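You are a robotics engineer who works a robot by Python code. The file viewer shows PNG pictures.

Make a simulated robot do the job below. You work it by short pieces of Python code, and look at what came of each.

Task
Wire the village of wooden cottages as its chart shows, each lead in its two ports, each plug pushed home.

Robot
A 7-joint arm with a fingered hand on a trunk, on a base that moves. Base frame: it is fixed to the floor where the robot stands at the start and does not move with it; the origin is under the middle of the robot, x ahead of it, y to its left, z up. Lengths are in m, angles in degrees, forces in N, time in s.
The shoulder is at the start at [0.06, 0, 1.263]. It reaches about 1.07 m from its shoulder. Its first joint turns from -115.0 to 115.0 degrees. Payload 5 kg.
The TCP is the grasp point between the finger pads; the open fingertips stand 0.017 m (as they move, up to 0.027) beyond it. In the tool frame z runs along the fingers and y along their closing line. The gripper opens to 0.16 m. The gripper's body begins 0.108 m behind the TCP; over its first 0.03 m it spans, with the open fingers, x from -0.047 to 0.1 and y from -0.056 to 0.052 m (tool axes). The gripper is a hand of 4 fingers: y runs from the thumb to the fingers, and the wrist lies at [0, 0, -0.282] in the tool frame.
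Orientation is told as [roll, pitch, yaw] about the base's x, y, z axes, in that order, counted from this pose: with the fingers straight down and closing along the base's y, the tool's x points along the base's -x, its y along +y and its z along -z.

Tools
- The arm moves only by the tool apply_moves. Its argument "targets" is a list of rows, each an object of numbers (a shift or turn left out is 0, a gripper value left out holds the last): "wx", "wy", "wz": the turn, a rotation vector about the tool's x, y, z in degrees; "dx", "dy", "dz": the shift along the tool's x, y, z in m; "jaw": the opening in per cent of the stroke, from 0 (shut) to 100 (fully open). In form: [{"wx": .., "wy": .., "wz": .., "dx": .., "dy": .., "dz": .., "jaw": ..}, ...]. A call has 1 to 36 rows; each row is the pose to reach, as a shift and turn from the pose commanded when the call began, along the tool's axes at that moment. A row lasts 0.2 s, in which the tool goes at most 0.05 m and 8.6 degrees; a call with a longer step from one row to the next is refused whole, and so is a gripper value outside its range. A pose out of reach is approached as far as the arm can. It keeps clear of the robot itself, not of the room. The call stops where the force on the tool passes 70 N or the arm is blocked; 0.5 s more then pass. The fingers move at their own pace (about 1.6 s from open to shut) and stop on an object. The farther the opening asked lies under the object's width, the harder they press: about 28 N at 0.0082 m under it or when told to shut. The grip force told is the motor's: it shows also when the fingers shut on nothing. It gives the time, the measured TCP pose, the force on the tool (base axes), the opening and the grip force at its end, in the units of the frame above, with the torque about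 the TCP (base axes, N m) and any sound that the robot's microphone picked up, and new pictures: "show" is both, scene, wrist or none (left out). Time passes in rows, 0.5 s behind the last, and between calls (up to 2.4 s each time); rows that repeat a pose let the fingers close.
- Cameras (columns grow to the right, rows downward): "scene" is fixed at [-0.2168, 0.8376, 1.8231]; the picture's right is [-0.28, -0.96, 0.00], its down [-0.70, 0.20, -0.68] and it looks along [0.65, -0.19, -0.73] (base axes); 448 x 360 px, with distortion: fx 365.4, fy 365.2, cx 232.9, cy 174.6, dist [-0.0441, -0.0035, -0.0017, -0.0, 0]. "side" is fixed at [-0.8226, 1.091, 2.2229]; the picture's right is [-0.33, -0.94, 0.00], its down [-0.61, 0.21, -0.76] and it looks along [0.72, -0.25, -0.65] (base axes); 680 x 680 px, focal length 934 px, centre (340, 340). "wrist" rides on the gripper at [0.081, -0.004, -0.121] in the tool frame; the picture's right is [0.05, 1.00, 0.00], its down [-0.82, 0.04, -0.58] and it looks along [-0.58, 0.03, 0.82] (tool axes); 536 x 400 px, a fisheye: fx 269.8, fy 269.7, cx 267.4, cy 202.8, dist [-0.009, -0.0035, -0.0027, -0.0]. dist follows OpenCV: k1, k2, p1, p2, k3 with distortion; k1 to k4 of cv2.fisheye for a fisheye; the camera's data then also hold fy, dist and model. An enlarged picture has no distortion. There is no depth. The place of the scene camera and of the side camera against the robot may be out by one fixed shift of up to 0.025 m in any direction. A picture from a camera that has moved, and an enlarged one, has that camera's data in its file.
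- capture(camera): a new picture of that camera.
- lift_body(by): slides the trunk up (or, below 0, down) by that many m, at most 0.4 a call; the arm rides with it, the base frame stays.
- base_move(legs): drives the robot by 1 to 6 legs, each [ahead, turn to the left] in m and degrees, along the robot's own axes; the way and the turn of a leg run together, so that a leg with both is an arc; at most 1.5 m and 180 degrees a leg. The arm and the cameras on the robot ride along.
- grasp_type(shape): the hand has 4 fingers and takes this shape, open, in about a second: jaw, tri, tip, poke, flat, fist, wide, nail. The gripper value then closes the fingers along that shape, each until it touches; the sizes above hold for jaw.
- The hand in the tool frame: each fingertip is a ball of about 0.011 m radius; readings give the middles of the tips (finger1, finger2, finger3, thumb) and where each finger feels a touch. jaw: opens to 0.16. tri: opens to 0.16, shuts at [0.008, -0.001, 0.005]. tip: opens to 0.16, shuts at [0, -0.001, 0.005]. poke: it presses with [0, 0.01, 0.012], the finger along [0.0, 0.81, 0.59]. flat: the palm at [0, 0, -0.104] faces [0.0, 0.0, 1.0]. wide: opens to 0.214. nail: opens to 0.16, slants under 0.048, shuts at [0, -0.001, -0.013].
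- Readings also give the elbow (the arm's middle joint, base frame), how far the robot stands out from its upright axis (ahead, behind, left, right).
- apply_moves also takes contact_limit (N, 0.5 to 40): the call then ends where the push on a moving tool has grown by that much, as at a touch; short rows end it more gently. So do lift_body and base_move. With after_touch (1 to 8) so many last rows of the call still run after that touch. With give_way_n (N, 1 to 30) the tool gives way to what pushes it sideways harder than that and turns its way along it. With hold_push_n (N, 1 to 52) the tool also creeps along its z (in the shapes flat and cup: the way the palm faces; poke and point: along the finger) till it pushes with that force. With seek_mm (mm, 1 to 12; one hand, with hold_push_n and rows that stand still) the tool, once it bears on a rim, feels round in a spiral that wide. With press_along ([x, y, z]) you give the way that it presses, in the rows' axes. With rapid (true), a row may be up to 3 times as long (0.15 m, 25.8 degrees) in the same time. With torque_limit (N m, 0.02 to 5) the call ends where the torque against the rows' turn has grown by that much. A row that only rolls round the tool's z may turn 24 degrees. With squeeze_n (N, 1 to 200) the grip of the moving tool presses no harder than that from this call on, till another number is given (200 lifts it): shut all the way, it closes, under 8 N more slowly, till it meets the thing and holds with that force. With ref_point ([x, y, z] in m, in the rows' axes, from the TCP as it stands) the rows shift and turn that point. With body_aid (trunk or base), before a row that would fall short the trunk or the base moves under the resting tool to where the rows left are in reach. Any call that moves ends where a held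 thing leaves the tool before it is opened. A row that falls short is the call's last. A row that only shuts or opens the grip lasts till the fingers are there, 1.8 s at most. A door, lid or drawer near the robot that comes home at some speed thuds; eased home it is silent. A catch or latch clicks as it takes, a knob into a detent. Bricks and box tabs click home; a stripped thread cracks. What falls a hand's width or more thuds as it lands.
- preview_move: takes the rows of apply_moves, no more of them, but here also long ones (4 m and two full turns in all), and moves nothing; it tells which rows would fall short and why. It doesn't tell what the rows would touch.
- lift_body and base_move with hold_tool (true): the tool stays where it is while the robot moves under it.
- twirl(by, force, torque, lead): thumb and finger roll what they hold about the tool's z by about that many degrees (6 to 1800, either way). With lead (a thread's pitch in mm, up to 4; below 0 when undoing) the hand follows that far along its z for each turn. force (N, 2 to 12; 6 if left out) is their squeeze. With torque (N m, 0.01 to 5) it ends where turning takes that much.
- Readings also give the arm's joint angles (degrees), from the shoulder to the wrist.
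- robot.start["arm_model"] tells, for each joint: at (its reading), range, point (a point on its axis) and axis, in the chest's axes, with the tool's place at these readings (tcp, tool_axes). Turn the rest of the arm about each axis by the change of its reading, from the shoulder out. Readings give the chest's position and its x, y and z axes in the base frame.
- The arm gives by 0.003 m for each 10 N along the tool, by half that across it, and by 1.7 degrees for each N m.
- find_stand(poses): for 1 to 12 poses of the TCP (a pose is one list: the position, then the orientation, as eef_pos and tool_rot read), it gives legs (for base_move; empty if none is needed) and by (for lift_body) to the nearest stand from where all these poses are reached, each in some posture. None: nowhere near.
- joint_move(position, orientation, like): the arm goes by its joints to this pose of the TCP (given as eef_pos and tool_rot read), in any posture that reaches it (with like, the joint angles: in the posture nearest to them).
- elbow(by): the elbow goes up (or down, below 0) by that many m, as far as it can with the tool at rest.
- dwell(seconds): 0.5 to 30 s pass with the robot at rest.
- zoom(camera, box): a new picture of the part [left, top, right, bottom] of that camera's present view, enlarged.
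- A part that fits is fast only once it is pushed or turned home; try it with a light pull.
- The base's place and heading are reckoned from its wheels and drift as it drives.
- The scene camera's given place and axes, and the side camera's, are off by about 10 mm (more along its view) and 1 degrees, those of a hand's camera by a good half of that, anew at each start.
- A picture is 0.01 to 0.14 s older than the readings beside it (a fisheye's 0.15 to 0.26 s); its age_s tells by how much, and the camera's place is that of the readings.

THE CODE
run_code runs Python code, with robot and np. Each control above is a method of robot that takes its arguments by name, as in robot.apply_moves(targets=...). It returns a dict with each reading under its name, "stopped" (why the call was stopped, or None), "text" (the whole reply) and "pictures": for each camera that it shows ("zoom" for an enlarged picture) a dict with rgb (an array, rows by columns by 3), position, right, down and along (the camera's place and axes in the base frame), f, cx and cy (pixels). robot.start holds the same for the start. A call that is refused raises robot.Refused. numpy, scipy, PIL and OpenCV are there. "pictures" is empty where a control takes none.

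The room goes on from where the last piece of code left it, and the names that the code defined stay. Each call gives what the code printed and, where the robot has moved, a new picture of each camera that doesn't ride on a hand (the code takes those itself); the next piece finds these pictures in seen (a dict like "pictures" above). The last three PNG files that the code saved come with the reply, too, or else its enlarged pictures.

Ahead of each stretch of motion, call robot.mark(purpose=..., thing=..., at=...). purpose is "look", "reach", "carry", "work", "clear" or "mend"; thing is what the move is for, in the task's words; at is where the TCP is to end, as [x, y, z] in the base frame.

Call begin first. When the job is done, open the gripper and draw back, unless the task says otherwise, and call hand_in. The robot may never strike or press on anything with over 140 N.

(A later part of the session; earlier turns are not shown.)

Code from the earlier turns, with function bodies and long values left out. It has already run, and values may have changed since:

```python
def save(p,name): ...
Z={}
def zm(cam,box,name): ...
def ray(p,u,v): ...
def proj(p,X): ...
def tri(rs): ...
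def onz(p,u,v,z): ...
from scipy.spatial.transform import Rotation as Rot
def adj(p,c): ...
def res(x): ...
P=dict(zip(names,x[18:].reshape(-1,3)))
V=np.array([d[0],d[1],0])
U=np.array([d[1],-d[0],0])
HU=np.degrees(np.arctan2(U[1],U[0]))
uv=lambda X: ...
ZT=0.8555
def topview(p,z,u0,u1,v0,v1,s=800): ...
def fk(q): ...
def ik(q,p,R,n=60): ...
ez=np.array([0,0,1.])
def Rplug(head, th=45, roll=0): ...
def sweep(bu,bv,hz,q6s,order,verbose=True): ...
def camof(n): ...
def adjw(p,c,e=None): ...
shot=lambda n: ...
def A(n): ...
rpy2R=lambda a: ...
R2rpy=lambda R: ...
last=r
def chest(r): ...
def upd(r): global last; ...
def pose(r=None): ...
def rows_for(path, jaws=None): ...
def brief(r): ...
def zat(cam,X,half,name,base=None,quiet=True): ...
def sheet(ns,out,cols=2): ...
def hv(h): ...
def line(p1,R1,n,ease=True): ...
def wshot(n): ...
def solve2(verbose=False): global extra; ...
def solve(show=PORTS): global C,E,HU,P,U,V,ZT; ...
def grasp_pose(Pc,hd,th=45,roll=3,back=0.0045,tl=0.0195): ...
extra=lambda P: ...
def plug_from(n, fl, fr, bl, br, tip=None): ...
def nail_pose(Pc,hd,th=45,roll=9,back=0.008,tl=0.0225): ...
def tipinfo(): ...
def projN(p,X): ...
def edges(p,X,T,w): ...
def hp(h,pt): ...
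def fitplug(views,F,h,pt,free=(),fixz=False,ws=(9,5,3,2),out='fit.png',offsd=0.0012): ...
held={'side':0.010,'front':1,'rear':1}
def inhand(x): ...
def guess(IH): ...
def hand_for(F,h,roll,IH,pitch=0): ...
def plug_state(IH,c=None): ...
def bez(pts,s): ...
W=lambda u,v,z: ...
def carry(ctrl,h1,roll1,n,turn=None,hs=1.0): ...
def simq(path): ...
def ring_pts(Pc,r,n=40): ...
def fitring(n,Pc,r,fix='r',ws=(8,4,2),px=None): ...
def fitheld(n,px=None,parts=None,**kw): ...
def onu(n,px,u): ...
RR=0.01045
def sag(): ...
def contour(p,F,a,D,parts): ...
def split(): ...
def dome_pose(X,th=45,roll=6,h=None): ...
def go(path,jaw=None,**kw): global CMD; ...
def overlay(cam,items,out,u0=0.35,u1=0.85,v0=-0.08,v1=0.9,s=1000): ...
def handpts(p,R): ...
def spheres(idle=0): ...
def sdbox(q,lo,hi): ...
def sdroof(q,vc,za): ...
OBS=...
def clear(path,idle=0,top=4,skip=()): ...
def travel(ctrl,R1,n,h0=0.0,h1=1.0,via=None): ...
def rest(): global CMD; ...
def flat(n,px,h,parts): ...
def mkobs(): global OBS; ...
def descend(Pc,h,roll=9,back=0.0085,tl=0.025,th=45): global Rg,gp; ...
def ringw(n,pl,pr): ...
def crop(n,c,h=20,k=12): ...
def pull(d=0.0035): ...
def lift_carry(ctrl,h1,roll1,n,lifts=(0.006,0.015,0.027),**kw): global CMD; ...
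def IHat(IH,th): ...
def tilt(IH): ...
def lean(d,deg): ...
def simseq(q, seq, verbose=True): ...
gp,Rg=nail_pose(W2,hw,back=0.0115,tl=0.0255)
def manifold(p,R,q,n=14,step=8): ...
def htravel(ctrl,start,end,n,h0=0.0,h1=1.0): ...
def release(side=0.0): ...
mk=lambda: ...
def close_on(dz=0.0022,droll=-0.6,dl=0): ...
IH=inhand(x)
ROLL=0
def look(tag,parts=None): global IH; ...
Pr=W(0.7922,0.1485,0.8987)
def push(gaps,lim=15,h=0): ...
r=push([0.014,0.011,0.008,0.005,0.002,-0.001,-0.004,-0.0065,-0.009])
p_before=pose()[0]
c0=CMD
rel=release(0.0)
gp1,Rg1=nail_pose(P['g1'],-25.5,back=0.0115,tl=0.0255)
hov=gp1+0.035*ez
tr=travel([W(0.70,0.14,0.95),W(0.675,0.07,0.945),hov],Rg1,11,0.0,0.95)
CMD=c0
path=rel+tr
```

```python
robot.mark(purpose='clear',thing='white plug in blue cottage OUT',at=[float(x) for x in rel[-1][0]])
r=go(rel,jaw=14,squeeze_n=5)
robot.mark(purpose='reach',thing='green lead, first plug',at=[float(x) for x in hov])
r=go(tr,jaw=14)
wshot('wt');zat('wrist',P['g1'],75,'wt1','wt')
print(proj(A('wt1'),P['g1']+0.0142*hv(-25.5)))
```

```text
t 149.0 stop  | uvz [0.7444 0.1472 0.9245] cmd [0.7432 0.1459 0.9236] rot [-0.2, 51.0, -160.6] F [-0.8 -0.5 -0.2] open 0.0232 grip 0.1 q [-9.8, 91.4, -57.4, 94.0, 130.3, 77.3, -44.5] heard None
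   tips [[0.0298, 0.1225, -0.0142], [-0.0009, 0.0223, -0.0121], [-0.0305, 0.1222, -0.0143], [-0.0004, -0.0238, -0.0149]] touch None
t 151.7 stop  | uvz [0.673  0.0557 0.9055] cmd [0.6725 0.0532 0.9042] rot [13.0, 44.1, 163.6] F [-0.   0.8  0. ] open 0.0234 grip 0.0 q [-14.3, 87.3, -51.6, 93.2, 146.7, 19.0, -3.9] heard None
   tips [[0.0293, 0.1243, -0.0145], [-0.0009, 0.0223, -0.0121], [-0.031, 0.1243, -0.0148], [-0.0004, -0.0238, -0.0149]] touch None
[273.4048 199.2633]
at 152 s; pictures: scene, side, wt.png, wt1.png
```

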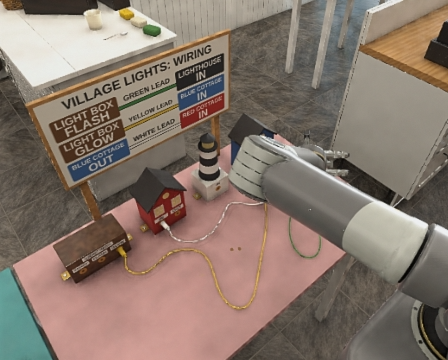

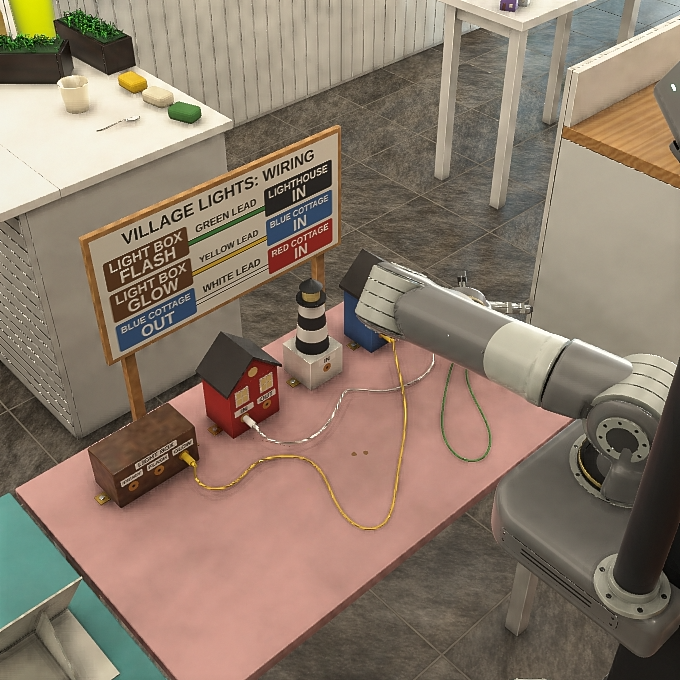

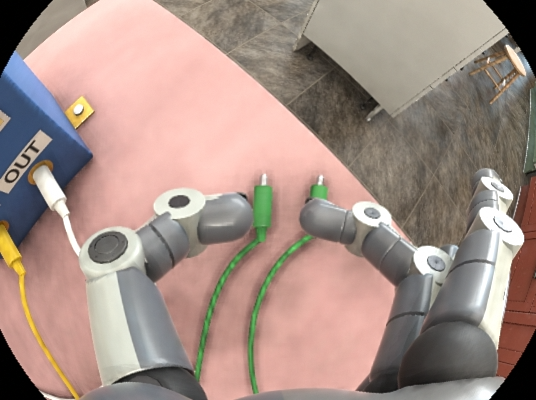

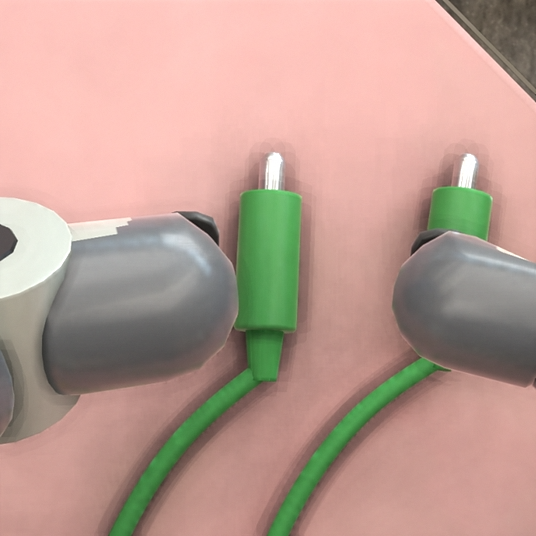

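```python
Pc,hd=flat('wt1',(271,196),-25.5,{'segs':[(0.001,0.008,(1,-1)),(0.022,0.027,(1,-1))],'front':1,'rear':1})
print(uv(Pc),hd,uv(P['g1']))
F2=onz(A('wt1'),462,192,ZT+0.0075);print('g2 front',uv(F2),'lateral',(F2-Pc)@np.cross(ez,hv(hd)))
sheet(['wt1','_wt1'],'sh.png')
```

```text
fit [0.61612, 0.30007, 0.86338, -25.68956, 0.00874] sd [0.0001 0.0001 0.0004 0.1543 0.1008] cost 16.7 53
[0.6747 0.051  0.8634] -25.689561399803303 [0.6737 0.0517 0.8654]
g2 front [0.6559 0.0106 0.8669] lateral -0.04086200013085299
at 152 s; pictures: fit.png, sh.png
```

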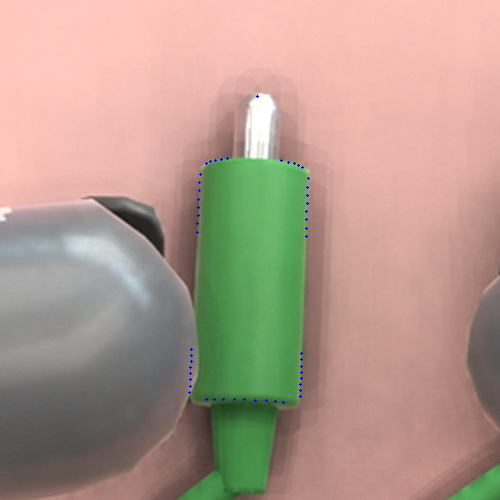

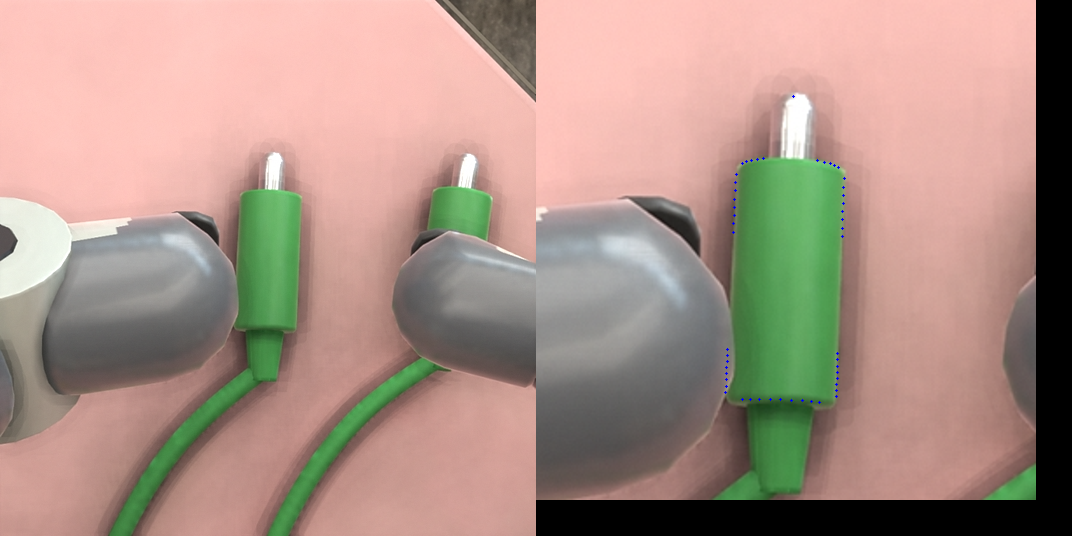

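```python
for sg in [(1,),(-1,)]:
    Pc_,hd_=flat('wt1',(271,196),-25.5,{'segs':[(0.001,0.008,(1,-1)),(0.009,0.027,sg)],'front':1,'rear':1});print(uv(Pc_),hd_)
print(pose()[0],last['tool_rot'],A('wt1')['position'])
print(Rot.from_matrix(CMD[1].T@pose()[1]).as_rotvec(degrees=True))
r=robot.capture(camera='wrist');print({k:v for k,v in r.items() if k not in('pictures','text')})
```

```text
fit [0.61577, 0.30069, 0.86583, -26.14615, -0.00582] sd [0.     0.0001 0.0001 0.2479 0.1002] cost 11.1 45
[0.6747 0.0518 0.8658] -26.14615419488348
fit [0.61582, 0.30072, 0.86582, -25.35967, -0.01151] sd [0.     0.0001 0.0001 0.3628 0.1018] cost 13.5 45
[0.6746 0.0517 0.8658] -25.35966692436041
[0.6    0.3099 0.9055] [13.0, 44.1, 163.6] [0.5902 0.3475 1.0456]
[-0.229  -0.1607 -0.1902]
{'stopped': None, 'taken': ''}
at 152 s; pictures: fit.png
```

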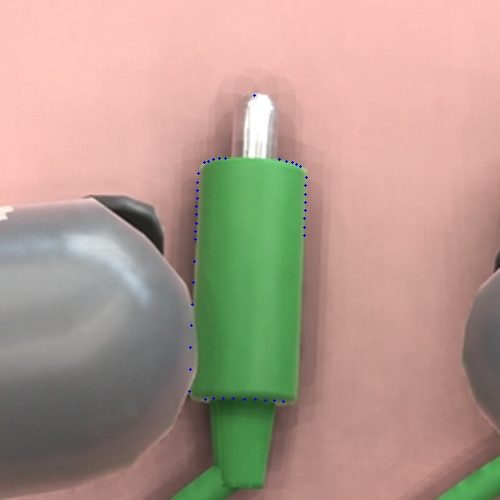

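```python
p_,R_=pose();print(uv(p_+R_@np.array([0.081,-0.004,-0.121])),uv(np.array(Z['wt1']['position'])))
for n in ['ws','wr','wq']:
    if n in Z:
        p_,R_=Z[n]['tcp'];print(n,R_.T@(np.array(Z[n]['position'])-p_))
p_,R_=pose();print(R_.T@(np.array(Z['wt']['position'])-p_))
```

```text
[0.6745 0.0945 1.0459] [0.6736 0.0929 1.0448]
ws [ 0.0801 -0.0051 -0.1222]
wr [ 0.0805 -0.005  -0.121 ]
wq [ 0.0807 -0.0041 -0.1217]
[ 0.0805 -0.0025 -0.1196]
at 152 s; pictures: none, as the robot has not moved
```

```python
def descend2(Pc,h,roll=9,back=0.0115,tl=0.0255,th=45):
    global gp,Rg
    gp,Rg=nail_pose(Pc,h,th=th,roll=roll,back=back,tl=tl)
    h0=(CMD[0]-gp)[2]
    hs=[x for x in(0.04,0.025,0.014) if x<h0-0.006]
    r=go([(gp+x*ez,Rg) for x in hs+[0.008,0.004,0.001,-0.002,-0.005,-0.008]],jaw=14,contact_limit=4);tipinfo()
    print('over planned',round(pose()[0][2]-gp[2],4));return r
Pc=W(0.6747,0.0518,0.8658);hd=-25.8
robot.mark(purpose='reach',thing='green lead, first plug',at=[float(x) for x in nail_pose(Pc,hd,back=0.0115,tl=0.0255)[0]])
r=descend2(Pc,hd)
wshot('wu');zat('wrist',Pc,75,'wu1','wu')
```

```text
t 154.3 stop stopped in row 8: the force on the tool changed by as much a | uvz [0.6731 0.0551 0.8674] cmd [0.6735 0.0533 0.8612] rot [13.1, 44.1, 163.1] F [ 0.4 -0.5  1.7] open 0.0233 grip 0.2 q [-14.7, 93.4, -52.8, 89.1, 146.4, 18.6, 2.1] heard None
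   tips [[0.0293, 0.1243, -0.0145], [-0.0009, 0.0223, -0.0121], [-0.031, 0.1243, -0.0148], [-0.0004, -0.0238, -0.0149]] touch [None, None, None, [-0.0082, -0.0254, -0.0018]]
 tips z-ZT [np.float64(0.0588), np.float64(0.0195), np.float64(0.017), np.float64(0.0143)]
 touch z-ZT [None, None, None, np.float64(-0.0006)]
over planned -0.0018
at 154 s; pictures: scene, side, wu.png, wu1.png
```

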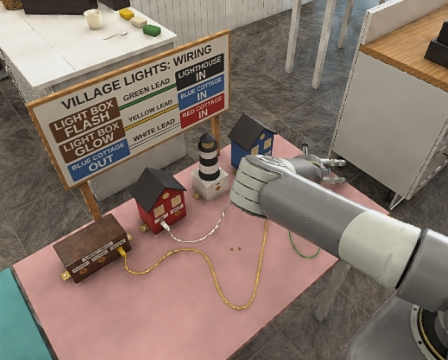

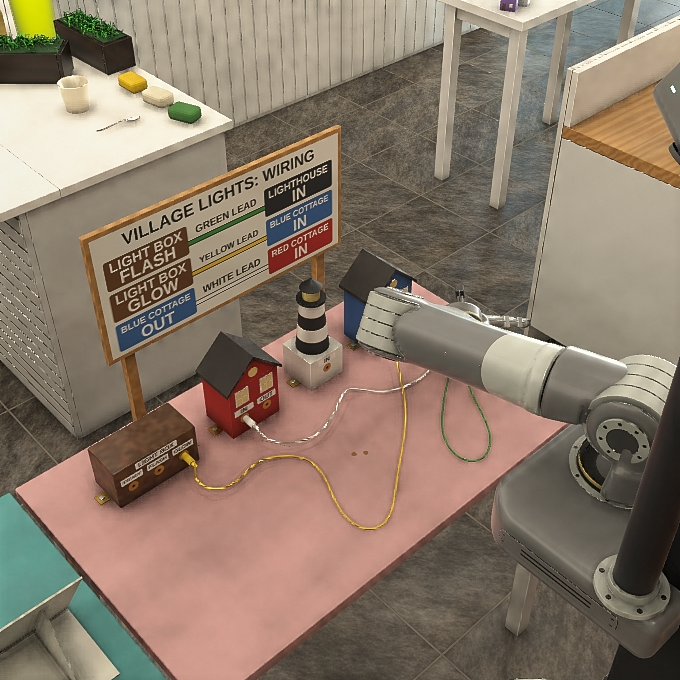

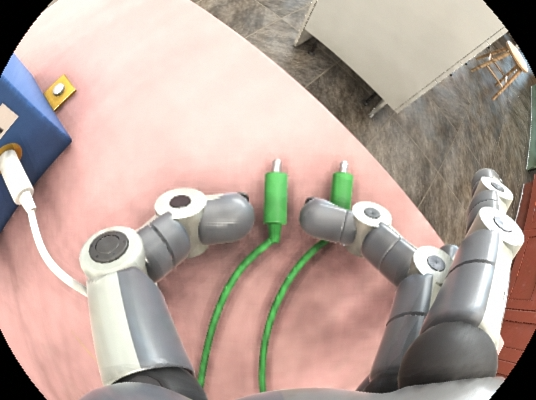

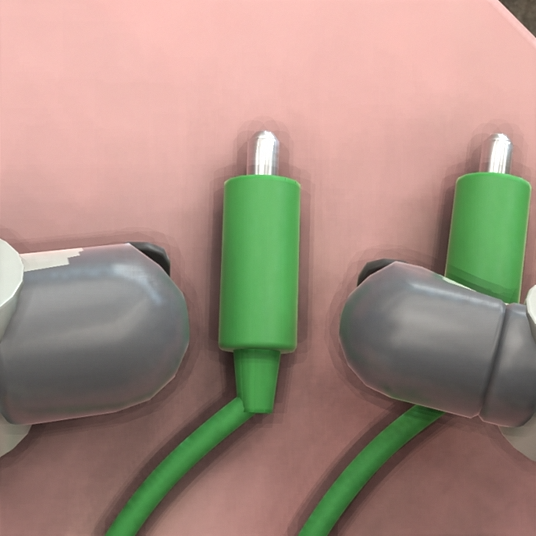

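```python
robot.mark(purpose='reach',thing='green lead, first plug: pinch',at=[float(x) for x in CMD[0]])
ok=close_on();print(ok)
wshot('wv');zat('wrist',Pc,75,'wv1','wv')
```

```text
t 156.3 stop  | uvz [0.6711 0.0537 0.8671] cmd [0.6735 0.0532 0.8649] rot [13.2, 43.9, 163.0] F [-0.3 -0.1  3.7] open 0.0053 grip 5.3 q [-14.6, 93.5, -52.7, 89.2, 146.2, 18.7, 2.1] heard None
   tips [[0.03, 0.106, -0.0013], [0.0007, 0.0117, -0.0122], [-0.0299, 0.1126, -0.0063], [0.0005, -0.0174, -0.0143]] touch [None, [-0.0019, 0.004, -0.0045], [-0.0354, 0.1121, -0.0012], [-0.0025, -0.0102, -0.0046]]
 tips z-ZT [np.float64(0.0468), np.float64(0.0187), np.float64(0.0099), np.float64(0.0152)]
 touch z-ZT [None, np.float64(0.0102), np.float64(0.0024), np.float64(0.0075)]
True
at 156 s; pictures: scene, side, wv.png, wv1.png
```

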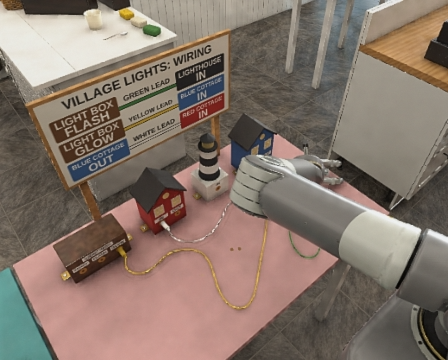

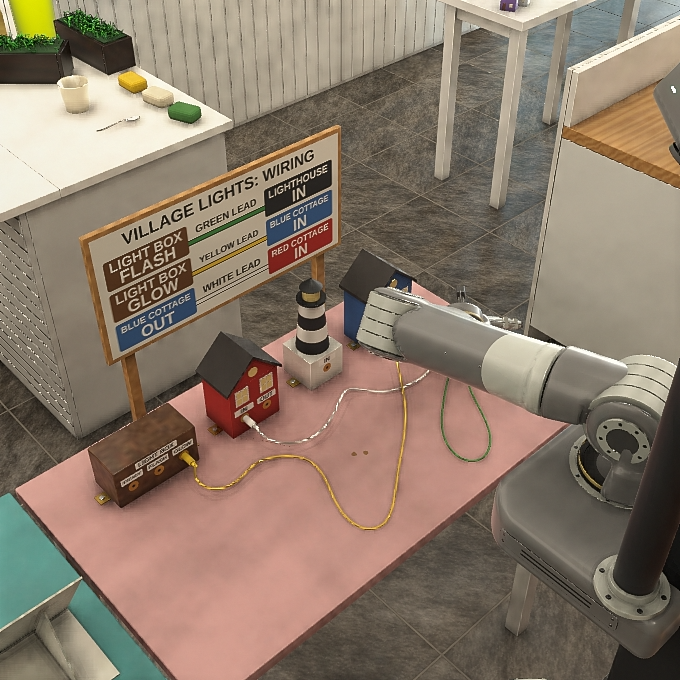

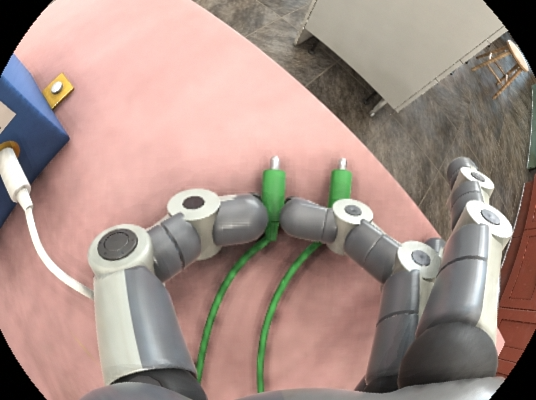

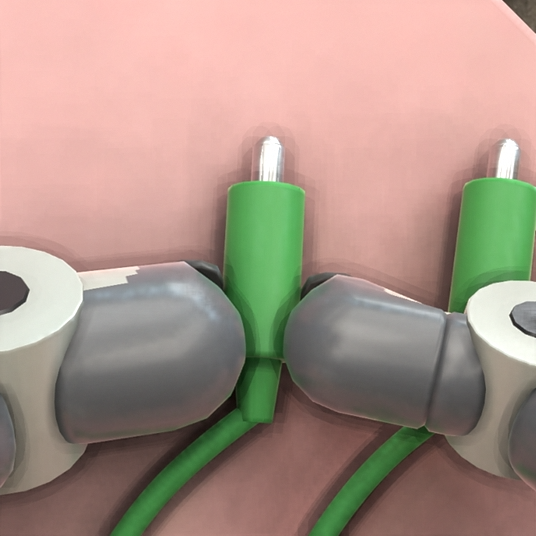

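```python
x=fitplug([('wv1',held)],Pc+0.0142*hv(hd),hd,0,ws=(12,8,4,2));IH0=inhand(x)
IH=(np.array([0.0113,-0.0012,0.0097]),np.array([np.cos(np.radians(36)),-0.02,np.sin(np.radians(36))]))
IH=IHat(IH0,38);print(IH)
Pr=P['lh'].copy();print(uv(Pr))
for ro in (5,10,15,20,25):
    for th in (28,38,48):
        ih=IHat(IH0,th)
        print(ro,th,end=' ')
        for idle in (0,0.5,1):
            clear([hand_for(Pr-g*U,HU,ro,ih) for g in (0.02,0.01,0.0)],idle,2,skip=())
```

```text
fit [0.61552, 0.30075, 0.8651, -26.26363, 3.87515] sd [0.0001 0.0002 0.0003 0.474  1.364 ] cost 6.1 39
in hand: front [ 0.0114 -0.0017  0.0137] axis [0.7564 0.0116 0.654 ] tilt 40.8 yaw 0.7
(array([ 0.0119, -0.0017,  0.0131]), array([0.788 , 0.0116, 0.6156]))
[0.7911 0.3662 0.8985]
5 28   clear: [(('cam', 'tower'), np.float64(-9.1), 2), (('idleU', 'blue'), np.float64(-2.7), 2)]
  clear: [(('cam', 'tower'), np.float64(-9.1), 2), (('idleU', 'blue'), np.float64(11.1), 2)]
  clear: [(('cam', 'tower'), np.float64(-9.1), 2), (('th', 'lh'), np.float64(11.1), 2)]
5 38   clear: [(('idleU', 'blue'), np.float64(-2.5), 2), (('th', 'lh'), np.float64(13.7), 2)]
  clear: [(('idleU', 'blue'), np.float64(11.3), 2), (('th', 'lh'), np.float64(13.6), 2)]
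  clear: [(('th', 'lh'), np.float64(13.6), 2), (('f2', 'lh'), np.float64(13.8), 2)]
5 48   clear: [(('idleU', 'blue'), np.float64(-0.1), 2), (('f2', 'lh'), np.float64(15.7), 2)]
  clear: [(('idleU', 'blue'), np.float64(11.5), 2), (('f2', 'lh'), np.float64(15.7), 2)]
  clear: [(('idleL', 'table'), np.float64(13.9), 0), (('f2', 'lh'), np.float64(15.8), 2)]
10 28   clear: [(('cam', 'tower'), np.float64(-2.4), 2), (('idleU', 'blue'), np.float64(1.2), 2)]
  clear: [(('cam', 'tower'), np.float64(-2.4), 2), (('th', 'lh'), np.float64(11.1), 2)]
  clear: [(('cam', 'tower'), np.float64(-2.4), 2), (('th', 'lh'), np.float64(11.1), 2)]
10 38   clear: [(('idleU', 'blue'), np.float64(1.7), 2), (('th', 'lh'), np.float64(13.7), 2)]
  clear: [(('th', 'lh'), np.float64(13.6), 2), (('f2', 'lh'), np.float64(13.7), 2)]
  clear: [(('th', 'lh'), np.float64(13.6), 2), (('f2', 'lh'), np.float64(13.8), 2)]
10 48   clear: [(('idleU', 'blue'), np.float64(3.6), 2), (('f2', 'lh'), np.float64(15.7), 2)]
  clear: [(('idleU', 'blue'), np.float64(15.3), 2), (('f2', 'lh'), np.float64(15.7), 2)]
  clear: [(('f2', 'lh'), np.float64(15.8), 2), (('th', 'lh'), np.float64(15.8), 2)]
15 28   clear: [(('idleU', 'blue'), np.float64(6.1), 2), (('cam', 'tower'), np.float64(6.4), 2)]
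  clear: [(('cam', 'tower'), np.float64(6.4), 2), (('th', 'lh'), np.float64(11.1), 2)]
  clear: [(('cam', 'tower'), np.float64(6.4), 2), (('th', 'lh'), np.float64(11.1), 2)]
15 38   clear: [(('idleU', 'blue'), np.float64(6.9), 2), (('th', 'lh'), np.float64(13.7), 2)]
  clear: [(('th', 'lh'), np.float64(13.6), 2), (('f2', 'lh'), np.float64(13.7), 2)]
  clear: [(('th', 'lh'), np.float64(13.6), 2), (('f2', 'lh'), np.float64(13.8), 2)]
15 48   clear: [(('idleU', 'blue'), np.float64(8.5), 2), (('f2', 'lh'), np.float64(15.7), 2)]
  clear: [(('f2', 'lh'), np.float64(15.7), 2), (('th', 'lh'), np.float64(15.9), 2)]
  clear: [(('f2', 'lh'), np.float64(15.8), 2), (('th', 'lh'), np.float64(15.8), 2)]
20 28   clear: [(('th', 'lh'), np.float64(11.1), 2), (('f2', 'lh'), np.float64(11.4), 2)]
  clear: [(('th', 'lh'), np.float64(11.1), 2), (('f2', 'lh'), np.float64(11.4), 2)]
  clear: [(('th', 'lh'), np.float64(11.1), 2), (('f2', 'lh'), np.float64(11.5), 2)]
20 38   clear: [(('idleU', 'blueroof'), np.float64(12.2), 2), (('idleU', 'blue'), np.float64(12.8), 2)]
  clear: [(('th', 'lh'), np.float64(13.6), 2), (('f2', 'lh'), np.float64(13.7), 2)]
  clear: [(('th', 'lh'), np.float64(13.6), 2), (('f2', 'lh'), np.float64(13.8), 2)]
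20 48   clear: [(('idleU', 'blueroof'), np.float64(11.2), 2), (('idleU', 'blue'), np.float64(14.3), 2)]
  clear: [(('f2', 'lh'), np.float64(15.7), 2), (('th', 'lh'), np.float64(15.9), 2)]
  clear: [(('f2', 'lh'), np.float64(15.8), 2), (('th', 'lh'), np.float64(15.8), 2)]
25 28   clear: [(('th', 'lh'), np.float64(11.1), 2), (('f2', 'lh'), np.float64(11.4), 2)]
  clear: [(('th', 'lh'), np.float64(11.1), 2), (('f2', 'lh'), np.float64(11.4), 2)]
  clear: [(('th', 'lh'), np.float64(11.1), 2), (('f2', 'lh'), np.float64(11.5), 2)]
25 38   clear: [(('idleU', 'blueroof'), np.float64(11.9), 2), (('th', 'lh'), np.float64(13.7), 2)]
  clear: [(('th', 'lh'), np.float64(13.6), 2), (('f2', 'lh'), np.float64(13.7), 2)]
  clear: [(('th', 'lh'), np.float64(13.6), 2), (('f2', 'lh'), np.float64(13.8), 2)]
25 48   clear: [(('idleU', 'blueroof'), np.float64(12.0), 2), (('f2', 'lh'), np.float64(15.7), 2)]
  clear: [(('f2', 'lh'), np.float64(15.7), 2), (('th', 'lh'), np.float64(15.9), 2)]
  clear: [(('f2', 'lh'), np.float64(15.8), 2), (('th', 'lh'), np.float64(15.8), 2)]
at 156 s; pictures: fit.png
```

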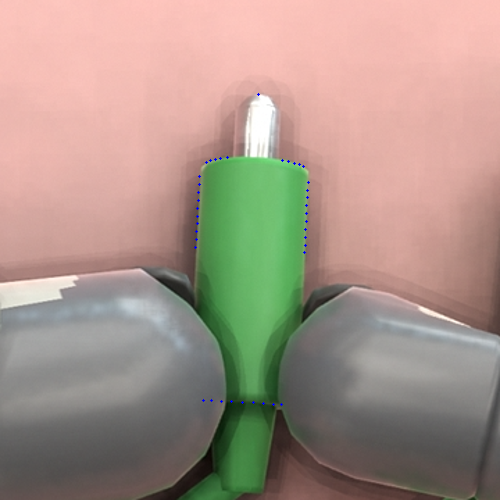

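```python
def plugobs(v):
    def f(q):
        pts=np.array([[u,v,0.8985] for u in np.linspace(0.752,0.79,6)]+[[0.735,v,0.893],[0.72,v,0.883]])
        return np.min(np.linalg.norm(pts-q,axis=1))-0.0065
    return f
for k in('blueout','bluein','redin','glow'):OBS['p_'+k]=plugobs(uv(P[k])[1])
IH=IHat(IH0,36);ROLL=20
path=lift_carry([W(0.675,0.10,0.945),W(0.66,0.30,0.945),W(0.70,0.366,0.915),Pr-0.022*U+0.001*ez],HU,ROLL,17,hs=0.8)
clear(path[3:],0.5,6);simq(path)
for p,R in path:print(uv(p+R@IH[0]))
print(robot.preview_move(targets=rows_for(path))['text'])
```

```text
clear: [(('th', 'p_blueout'), np.float64(26.0), 0), (('idleU', 'blue'), np.float64(27.7), 16), (('idleL', 'table'), np.float64(27.8), 0), (('idleU', 'blueroof'), np.float64(29.2), 16), (('th', 'table'), np.float64(30.2), 16), (('th', 'lh'), np.float64(35.1), 16)]
end q [-44.  89. -56. 100. 133.  34. -19.] min [-48.  87. -58.  90. 133.  20. -25.] max [-15.  93. -53. 114. 146.  42.   2.] maxstep [4. 2. 1. 3. 1. 3. 3.]
[0.6864 0.0412 0.8704]
[0.6864 0.0412 0.8794]
[0.6864 0.0412 0.8914]
[0.6848 0.0502 0.8984]
[0.6828 0.0642 0.9062]
[0.6806 0.0835 0.914 ]
[0.6785 0.1083 0.921 ]
[0.677  0.1377 0.9266]
[0.6764 0.1704 0.9304]
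[0.6773 0.2046 0.9322]
[0.6801 0.2383 0.9321]
[0.6849 0.2698 0.9302]
[0.692  0.2975 0.9269]
[0.7011 0.3204 0.9226]
[0.712  0.3381 0.9178]
[0.724  0.3508 0.9131]
[0.7365 0.359  0.9086]
[0.7487 0.3636 0.9048]
[0.7598 0.3657 0.9017]
[0.7691 0.3662 0.8995]
every row is in reach
fingertips at the last pose, as now bent (base frame): [[0.613, 0.551, 0.956], [0.551, 0.617, 0.916], [0.571, 0.515, 0.93], [0.539, 0.642, 0.907]]
at 156 s; pictures: scene, side
```

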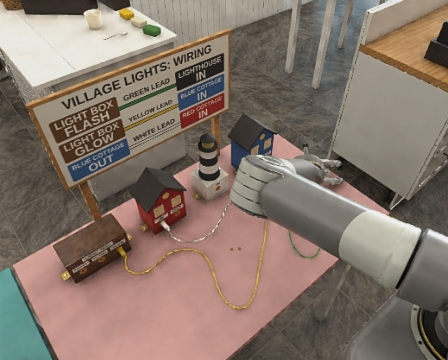

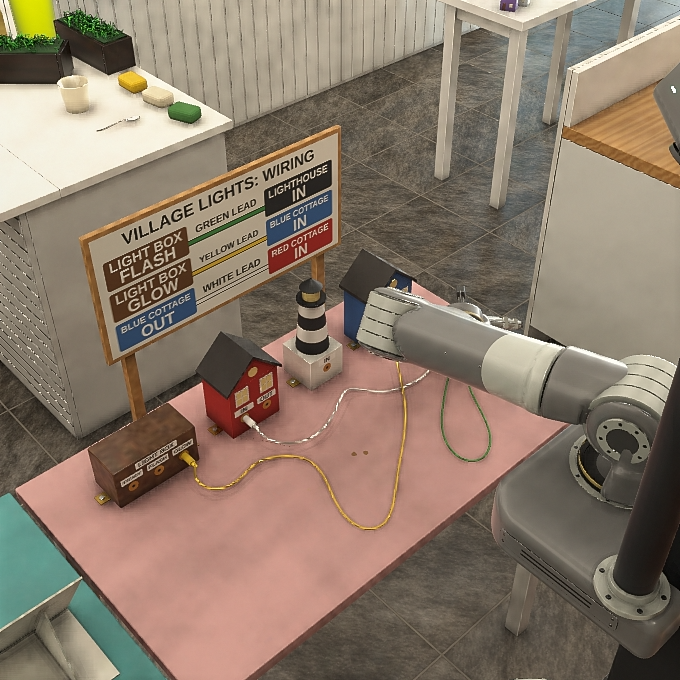

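```python
robot.mark(purpose='carry',thing='green plug to lighthouse IN',at=[float(x) for x in path[-1][0]])
r=go(path+[path[-1]],jaw=0,squeeze_n=6)
x=look('ww')
```

```text
t 160.7 stop  | uvz [0.7531 0.3657 0.9026] cmd [0.7518 0.3654 0.903 ] rot [23.9, 33.0, -143.1] F [-0.6  0.   0.3] open 0.0044 grip 2.5 q [-44.3, 89.4, -57.0, 100.1, 131.1, 34.4, -17.2] heard None
   tips [[0.0303, 0.1094, -0.0029], [0.0, 0.0115, -0.0107], [-0.0309, 0.1114, -0.0039], [0.0005, -0.0174, -0.0143]] touch [None, [-0.0023, 0.0032, -0.0028], None, [-0.0031, -0.0083, -0.002]]
fit [0.5706, 0.63511, 0.90028, 23.30842, 0.54573] sd [0.0001 0.0001 0.0002 0.5148 1.1275] cost 2.9 39
in hand: front [ 0.0134 -0.002   0.0116] axis [0.8203 0.0036 0.5719] tilt 34.9 yaw 0.2
 plug front [0.7708 0.3672 0.9003] head 0.7 pitch 0.5 | tip [0.7802 0.3674 0.9004] port px [278.6  83.7]
at 161 s; pictures: scene, side, ww.png, ww1.png, sh.png
```

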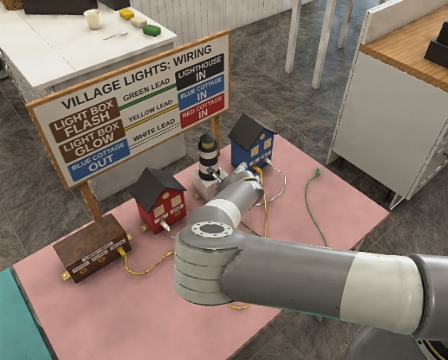

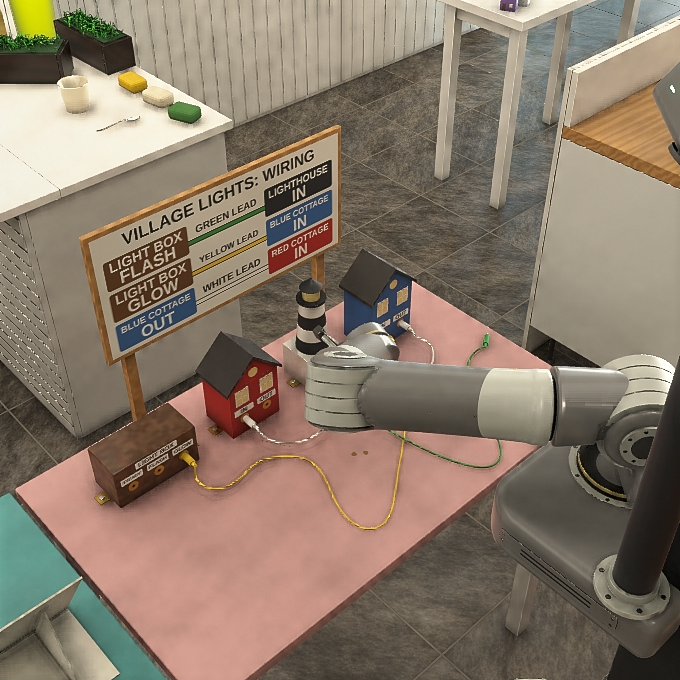

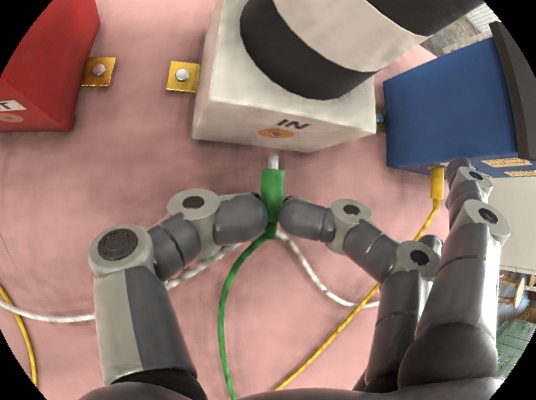

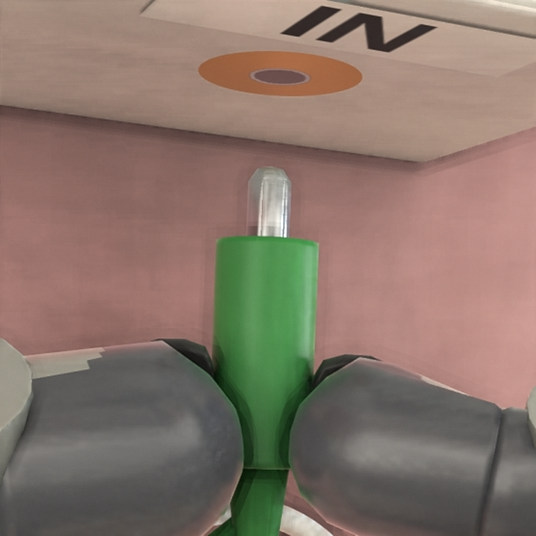

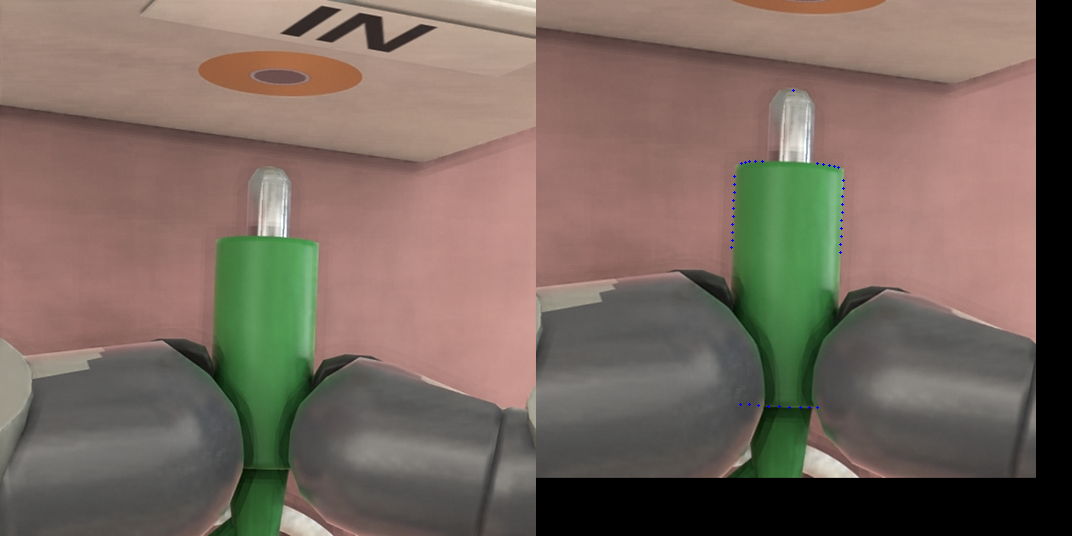

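```python
def settled(n):
    # TCP from the camera's place in picture n (it is newer than the last move's reply)
    c=Z[n];Rc=np.c_[c['right'],c['down'],c['along']]
    p_,R_=pose()
    return np.array(c['position'])-R_@np.array([0.0807,-0.0042,-0.1212])
print(uv(settled('ww')),uv(pose()[0]),uv(CMD[0]))
Pl,r_,px=fitring('ww1',P['lh'],RR,px=(280,74))
print('plug front - ring',uv(x[:3])-uv(Pl))
```

```text
[0.7534 0.3657 0.9023] [0.7531 0.3657 0.9026] [0.7518 0.3654 0.903 ]
ww1 ring [0.7926 0.3656 0.8974] r 0.01045 px [280.06  75.12] cost 2.9
plug front - ring [-0.0218  0.0016  0.0029]
at 161 s; pictures: none, as the robot has not moved
```

```python
Pr=Pl.copy();rest()
robot.mark(purpose='work',thing='green plug into lighthouse IN',at=[float(x) for x in hand_for(Pr,HU,ROLL,IH)[0]])
r=go([hand_for(Pr-g*U,HU,ROLL,IH) for g in (0.018,0.0145,0.0135)],jaw=0,squeeze_n=28)
x=look('wx')
Pl2,r_,px=fitring('wx1',Pr,RR)
print('plug front - ring',uv(x[:3])-uv(Pl2),'tip',uv(x[:3]+0.0094*hp(*x[3:5]))-uv(Pl2))
print(uv(settled('wx')),uv(pose()[0]),uv(CMD[0]))
```

```text
t 161.8 stop  | uvz [0.7612 0.364  0.8986] cmd [0.7614 0.3643 0.8999] rot [23.8, 32.1, -143.7] F [-0.4  0.4  0.3] open 0.0032 grip 12.6 q [-42.5, 88.4, -55.9, 97.8, 128.7, 32.0, -15.1] heard None
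   tips [[0.0299, 0.096, 0.0041], [0.0, 0.0115, -0.0107], [-0.0299, 0.0959, 0.0038], [0.0005, -0.0174, -0.0143]] touch [None, [-0.0026, 0.0035, -0.0028], None, [-0.0025, -0.0083, -0.0018]]
fit [0.57698, 0.63719, 0.89841, 22.88674, 0.39022] sd [0.0001 0.0001 0.0002 0.4951 1.1205] cost 5.6 39
in hand: front [ 0.0139 -0.0025  0.0086] axis [0.8276 0.006  0.5613] tilt 34.1 yaw 0.3
 plug front [0.7775 0.3667 0.8984] head 0.3 pitch 0.4 | tip [0.7869 0.3668 0.8985] port px [276.7 132.8]
wx1 ring [0.7925 0.3653 0.8977] r 0.01045 px [279.33 133.56] cost 33.8
plug front - ring [-0.015   0.0014  0.0007] tip [-0.0056  0.0014  0.0008]
[0.7596 0.3652 0.9007] [0.7612 0.364  0.8986] [0.7614 0.3643 0.8999]
at 162 s; pictures: scene, side, wx.png, wx1.png, sh.png
```

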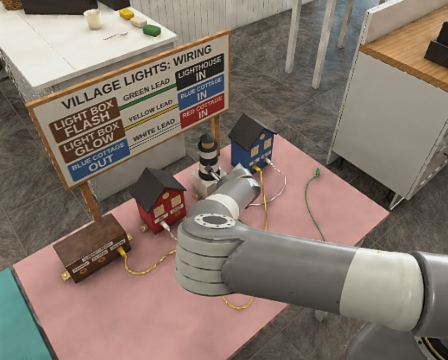

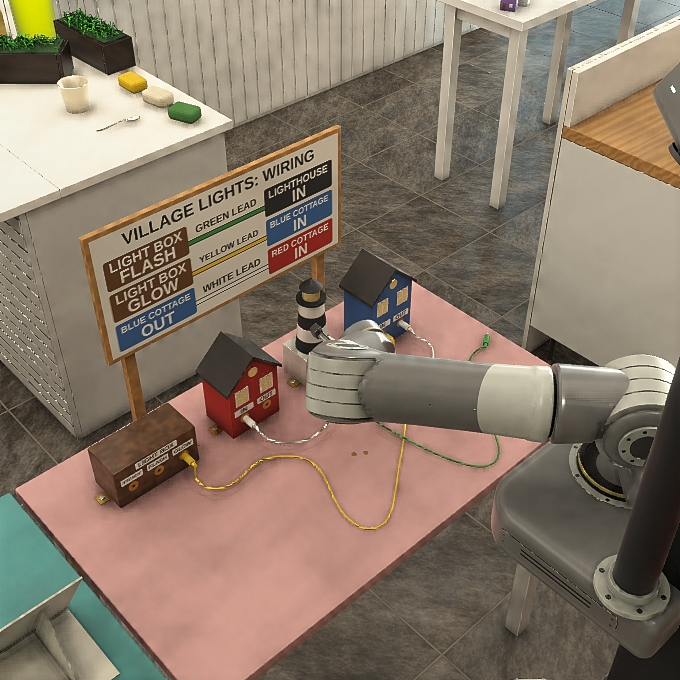

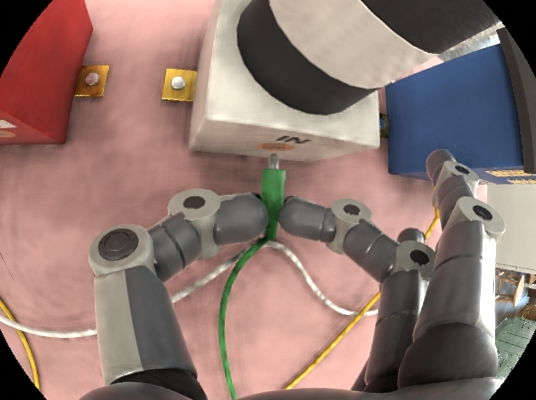

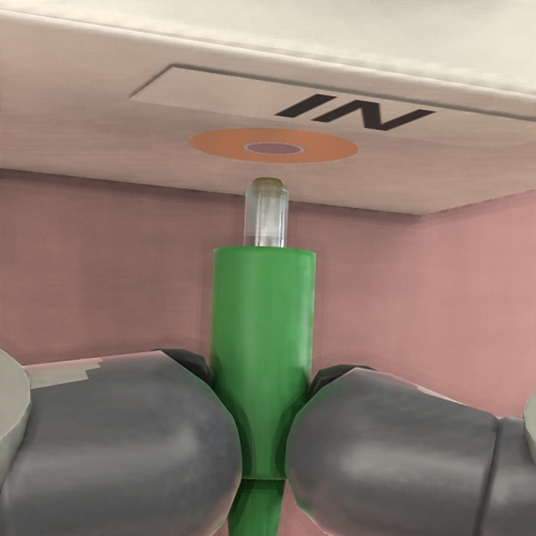

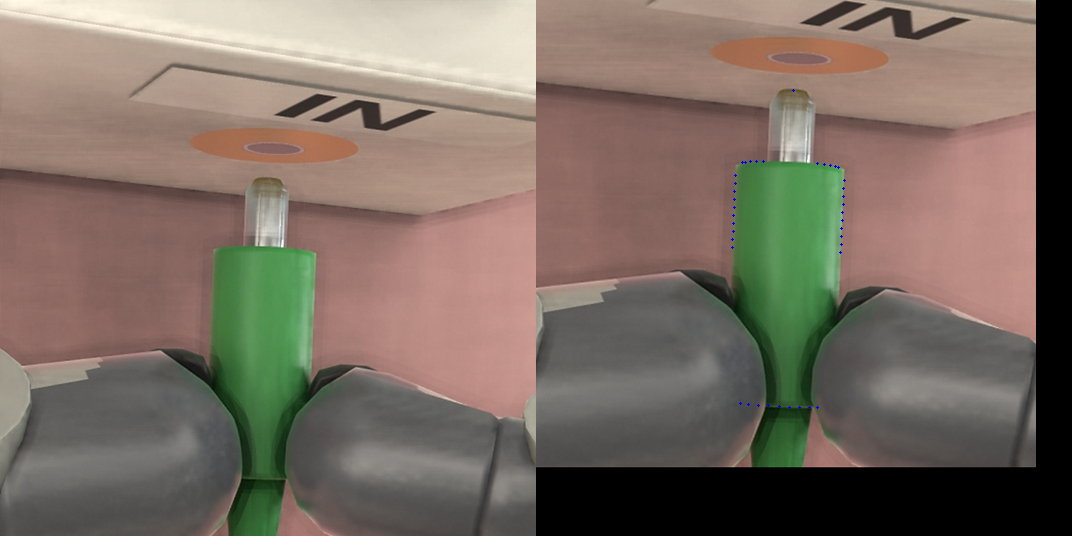

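```python
x=look('wy')
Pl2,r_,px=fitring('wy1',Pr,RR,px=(275,146))
print('plug front - ring',uv(x[:3])-uv(Pl2),'tip',uv(x[:3]+0.0094*hp(*x[3:5]))-uv(Pl2))
print(uv(settled('wy')),uv(pose()[0]),uv(CMD[0]))
for n in ['wq','wr','ws','wt','wu','wv','ww','wx','wy']:
    c=Z[n];Rc=np.c_[c['right'],c['down'],c['along']];p_,R_=c['tcp']
    print(n,Rot.from_matrix(R_.T@Rc).as_rotvec(degrees=True).round(2),(R_.T@(np.array(c['position'])-p_)).round(4),c.get('age_s'))
```

```text
fit [0.57702, 0.6372, 0.89837, 23.16421, 0.85863] sd [0.0001 0.0001 0.0002 0.5374 1.1216] cost 5.1 39
in hand: front [ 0.0139 -0.0025  0.0087] axis [0.8328 0.0042 0.5535] tilt 33.6 yaw 0.2
 plug front [0.7775 0.3667 0.8984] head 0.6 pitch 0.9 | tip [0.7869 0.3668 0.8985] port px [276.7 128.2]
wy1 ring [0.7904 0.3666 0.8992] r 0.01045 px [273.94 142.22] cost 3.1
plug front - ring [-0.0129  0.0001 -0.0008] tip [-0.0035  0.0002 -0.0007]
[0.7596 0.3652 0.9007] [0.7612 0.364  0.8986] [0.7614 0.3643 0.8999]
wq [-27.97 -26.67  84.01] [ 0.0807 -0.0041 -0.1217] 0.188
wr [-28.09 -26.81  84.  ] [ 0.0805 -0.005  -0.121 ] 0.163
ws [-28.26 -26.62  84.12] [ 0.0801 -0.0051 -0.1222] 0.161
wt [-28.27 -26.53  84.09] [ 0.0805 -0.0025 -0.1196] 0.157
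wu [-28.09 -26.73  84.02] [ 0.0818 -0.0036 -0.1192] 0.167
wv [-27.98 -26.74  83.96] [ 0.0798 -0.004  -0.1199] 0.172
ww [-28.36 -26.72  84.05] [ 0.0808 -0.0043 -0.1208] 0.171
wx [-28.09 -26.68  84.1 ] [ 0.0808 -0.0047 -0.1241] 0.184
wy [-28.09 -26.68  84.1 ] [ 0.0808 -0.0047 -0.1241] 0.184
at 162 s; pictures: wy.png, wy1.png, sh.png
```

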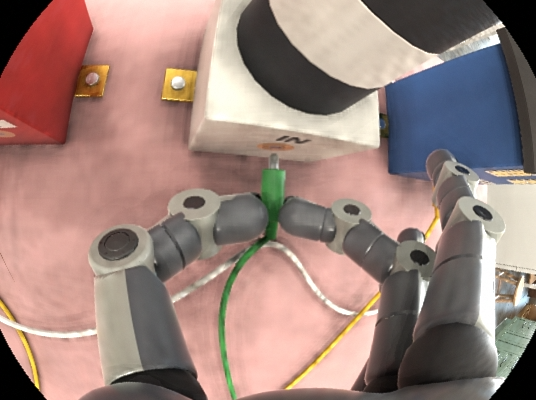

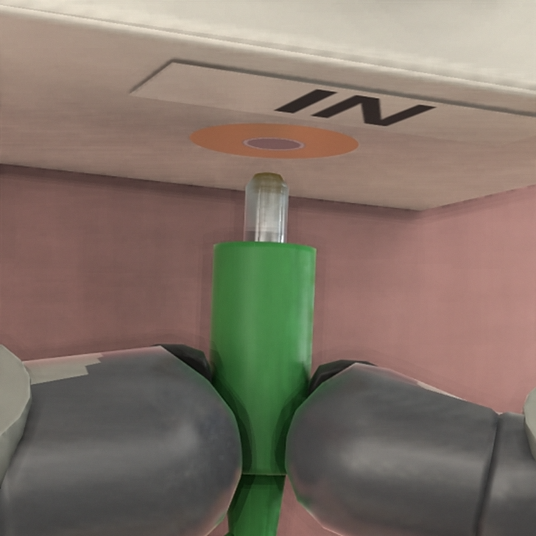

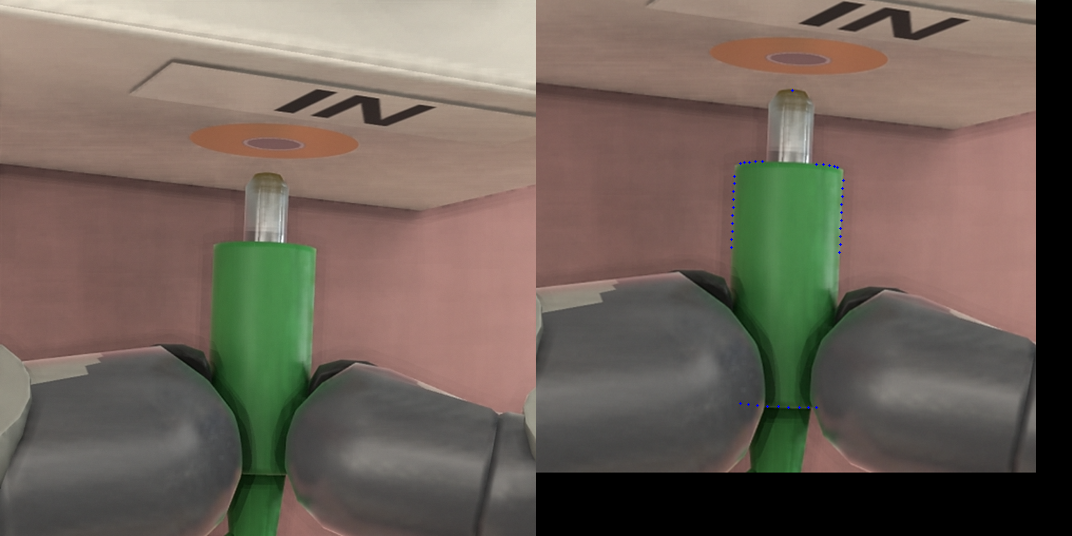

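```python
def push_rel(gap0,off,gaps,lim=15):
    p0,R0c=CMD
    r=go([(p0+(gap0-g)*U+off,R0c) for g in gaps],jaw=0,squeeze_n=28,contact_limit=lim);split();return r
Pr=Pl2.copy()
r=push_rel(0.0129,0.0006*ez-0.0001*V,[0.011,0.008,0.005,0.002,-0.001,-0.004,-0.0065,-0.009])
wshot('wz');zat('wrist',Pr-0.008*U,58,'wz1','wz')
```

```text
t 163.7 stop  | uvz [0.7776 0.3629 0.9001] cmd [0.7833 0.3642 0.9005] rot [23.8, 31.8, -144.3] F [-11.9   1.    0.1] open 0.0021 grip 28.0 q [-39.0, 86.7, -53.1, 93.4, 126.3, 27.0, -13.1] heard snap
   tips [[0.0305, 0.0944, 0.0036], [0.0, 0.0115, -0.0107], [-0.0296, 0.0949, 0.0037], [0.0005, -0.0174, -0.0143]] touch [None, [-0.0024, 0.0038, -0.0026], None, [-0.0022, -0.0095, -0.0015]]
 F [-11.95   0.96   0.1 ] T [-0.003  0.045 -0.01 ] idle Fu~ -0.1
at 164 s; pictures: scene, side, wz.png, wz1.png
```

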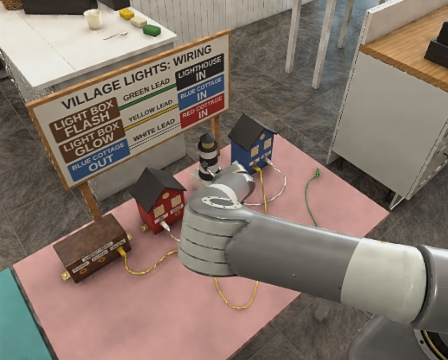

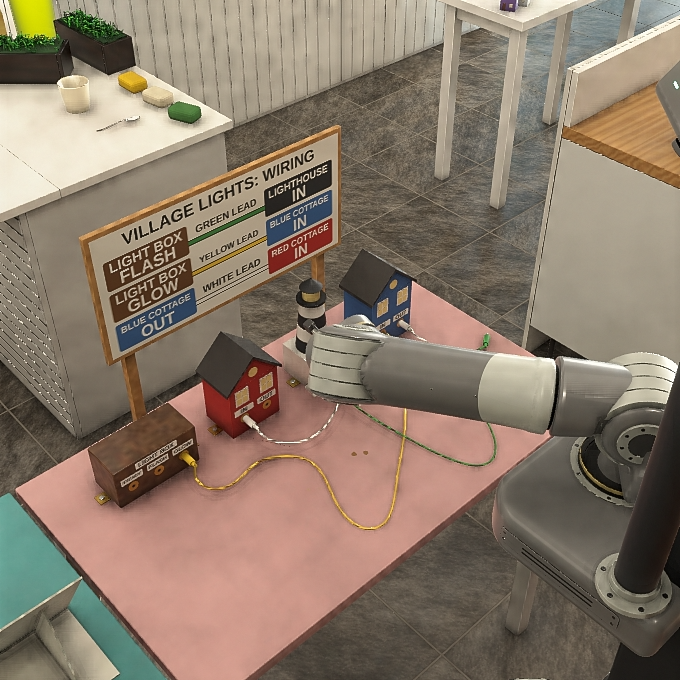

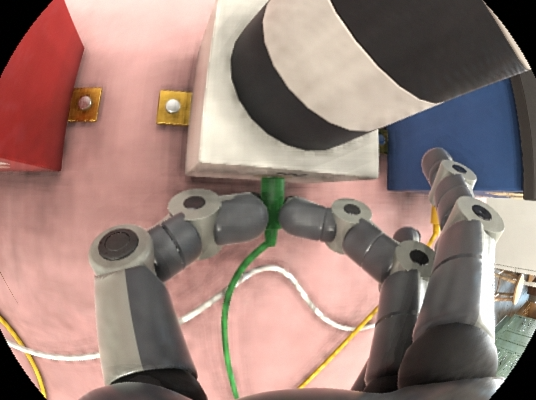

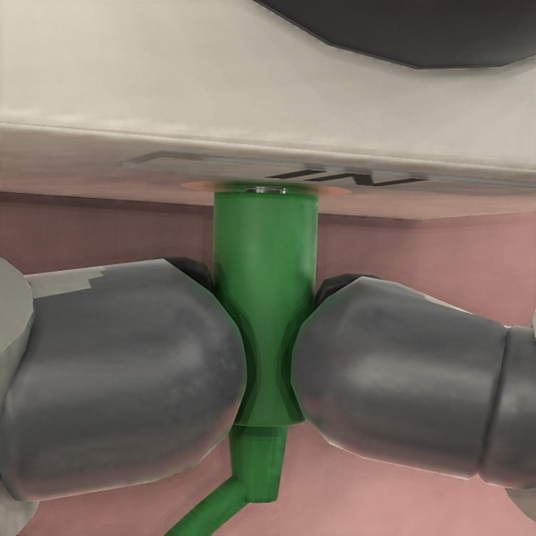

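```python
robot.mark(purpose='work',thing='green plug in lighthouse IN: light pull to check',at=[float(x) for x in CMD[0]-0.0085*U])
print('pull',pull(0.0085))
wshot('wA');zat('wrist',Pr-0.008*U,58,'wA1','wA')
zat('side',P['g2'],45,'s_g2')
```

```text
t 164.6 stop  | uvz [0.7768 0.3648 0.9007] cmd [0.7748 0.3642 0.9005] rot [23.8, 32.2, -144.2] F [ 4.6 -0.5 -0.7] open 0.0011 grip 28.0 q [-39.7, 87.1, -53.7, 94.2, 127.3, 28.0, -13.8] heard None
   tips [[0.0306, 0.0941, 0.0049], [0.0, 0.0115, -0.0107], [-0.0307, 0.0938, 0.0048], [0.0004, -0.0167, -0.0125]] touch [None, [-0.0032, 0.0039, -0.001], None, [-0.0029, -0.009, -0.0011]]
pull 4.554880837452267
at 165 s; pictures: scene, side, wA.png, wA1.png, s_g2.png
```

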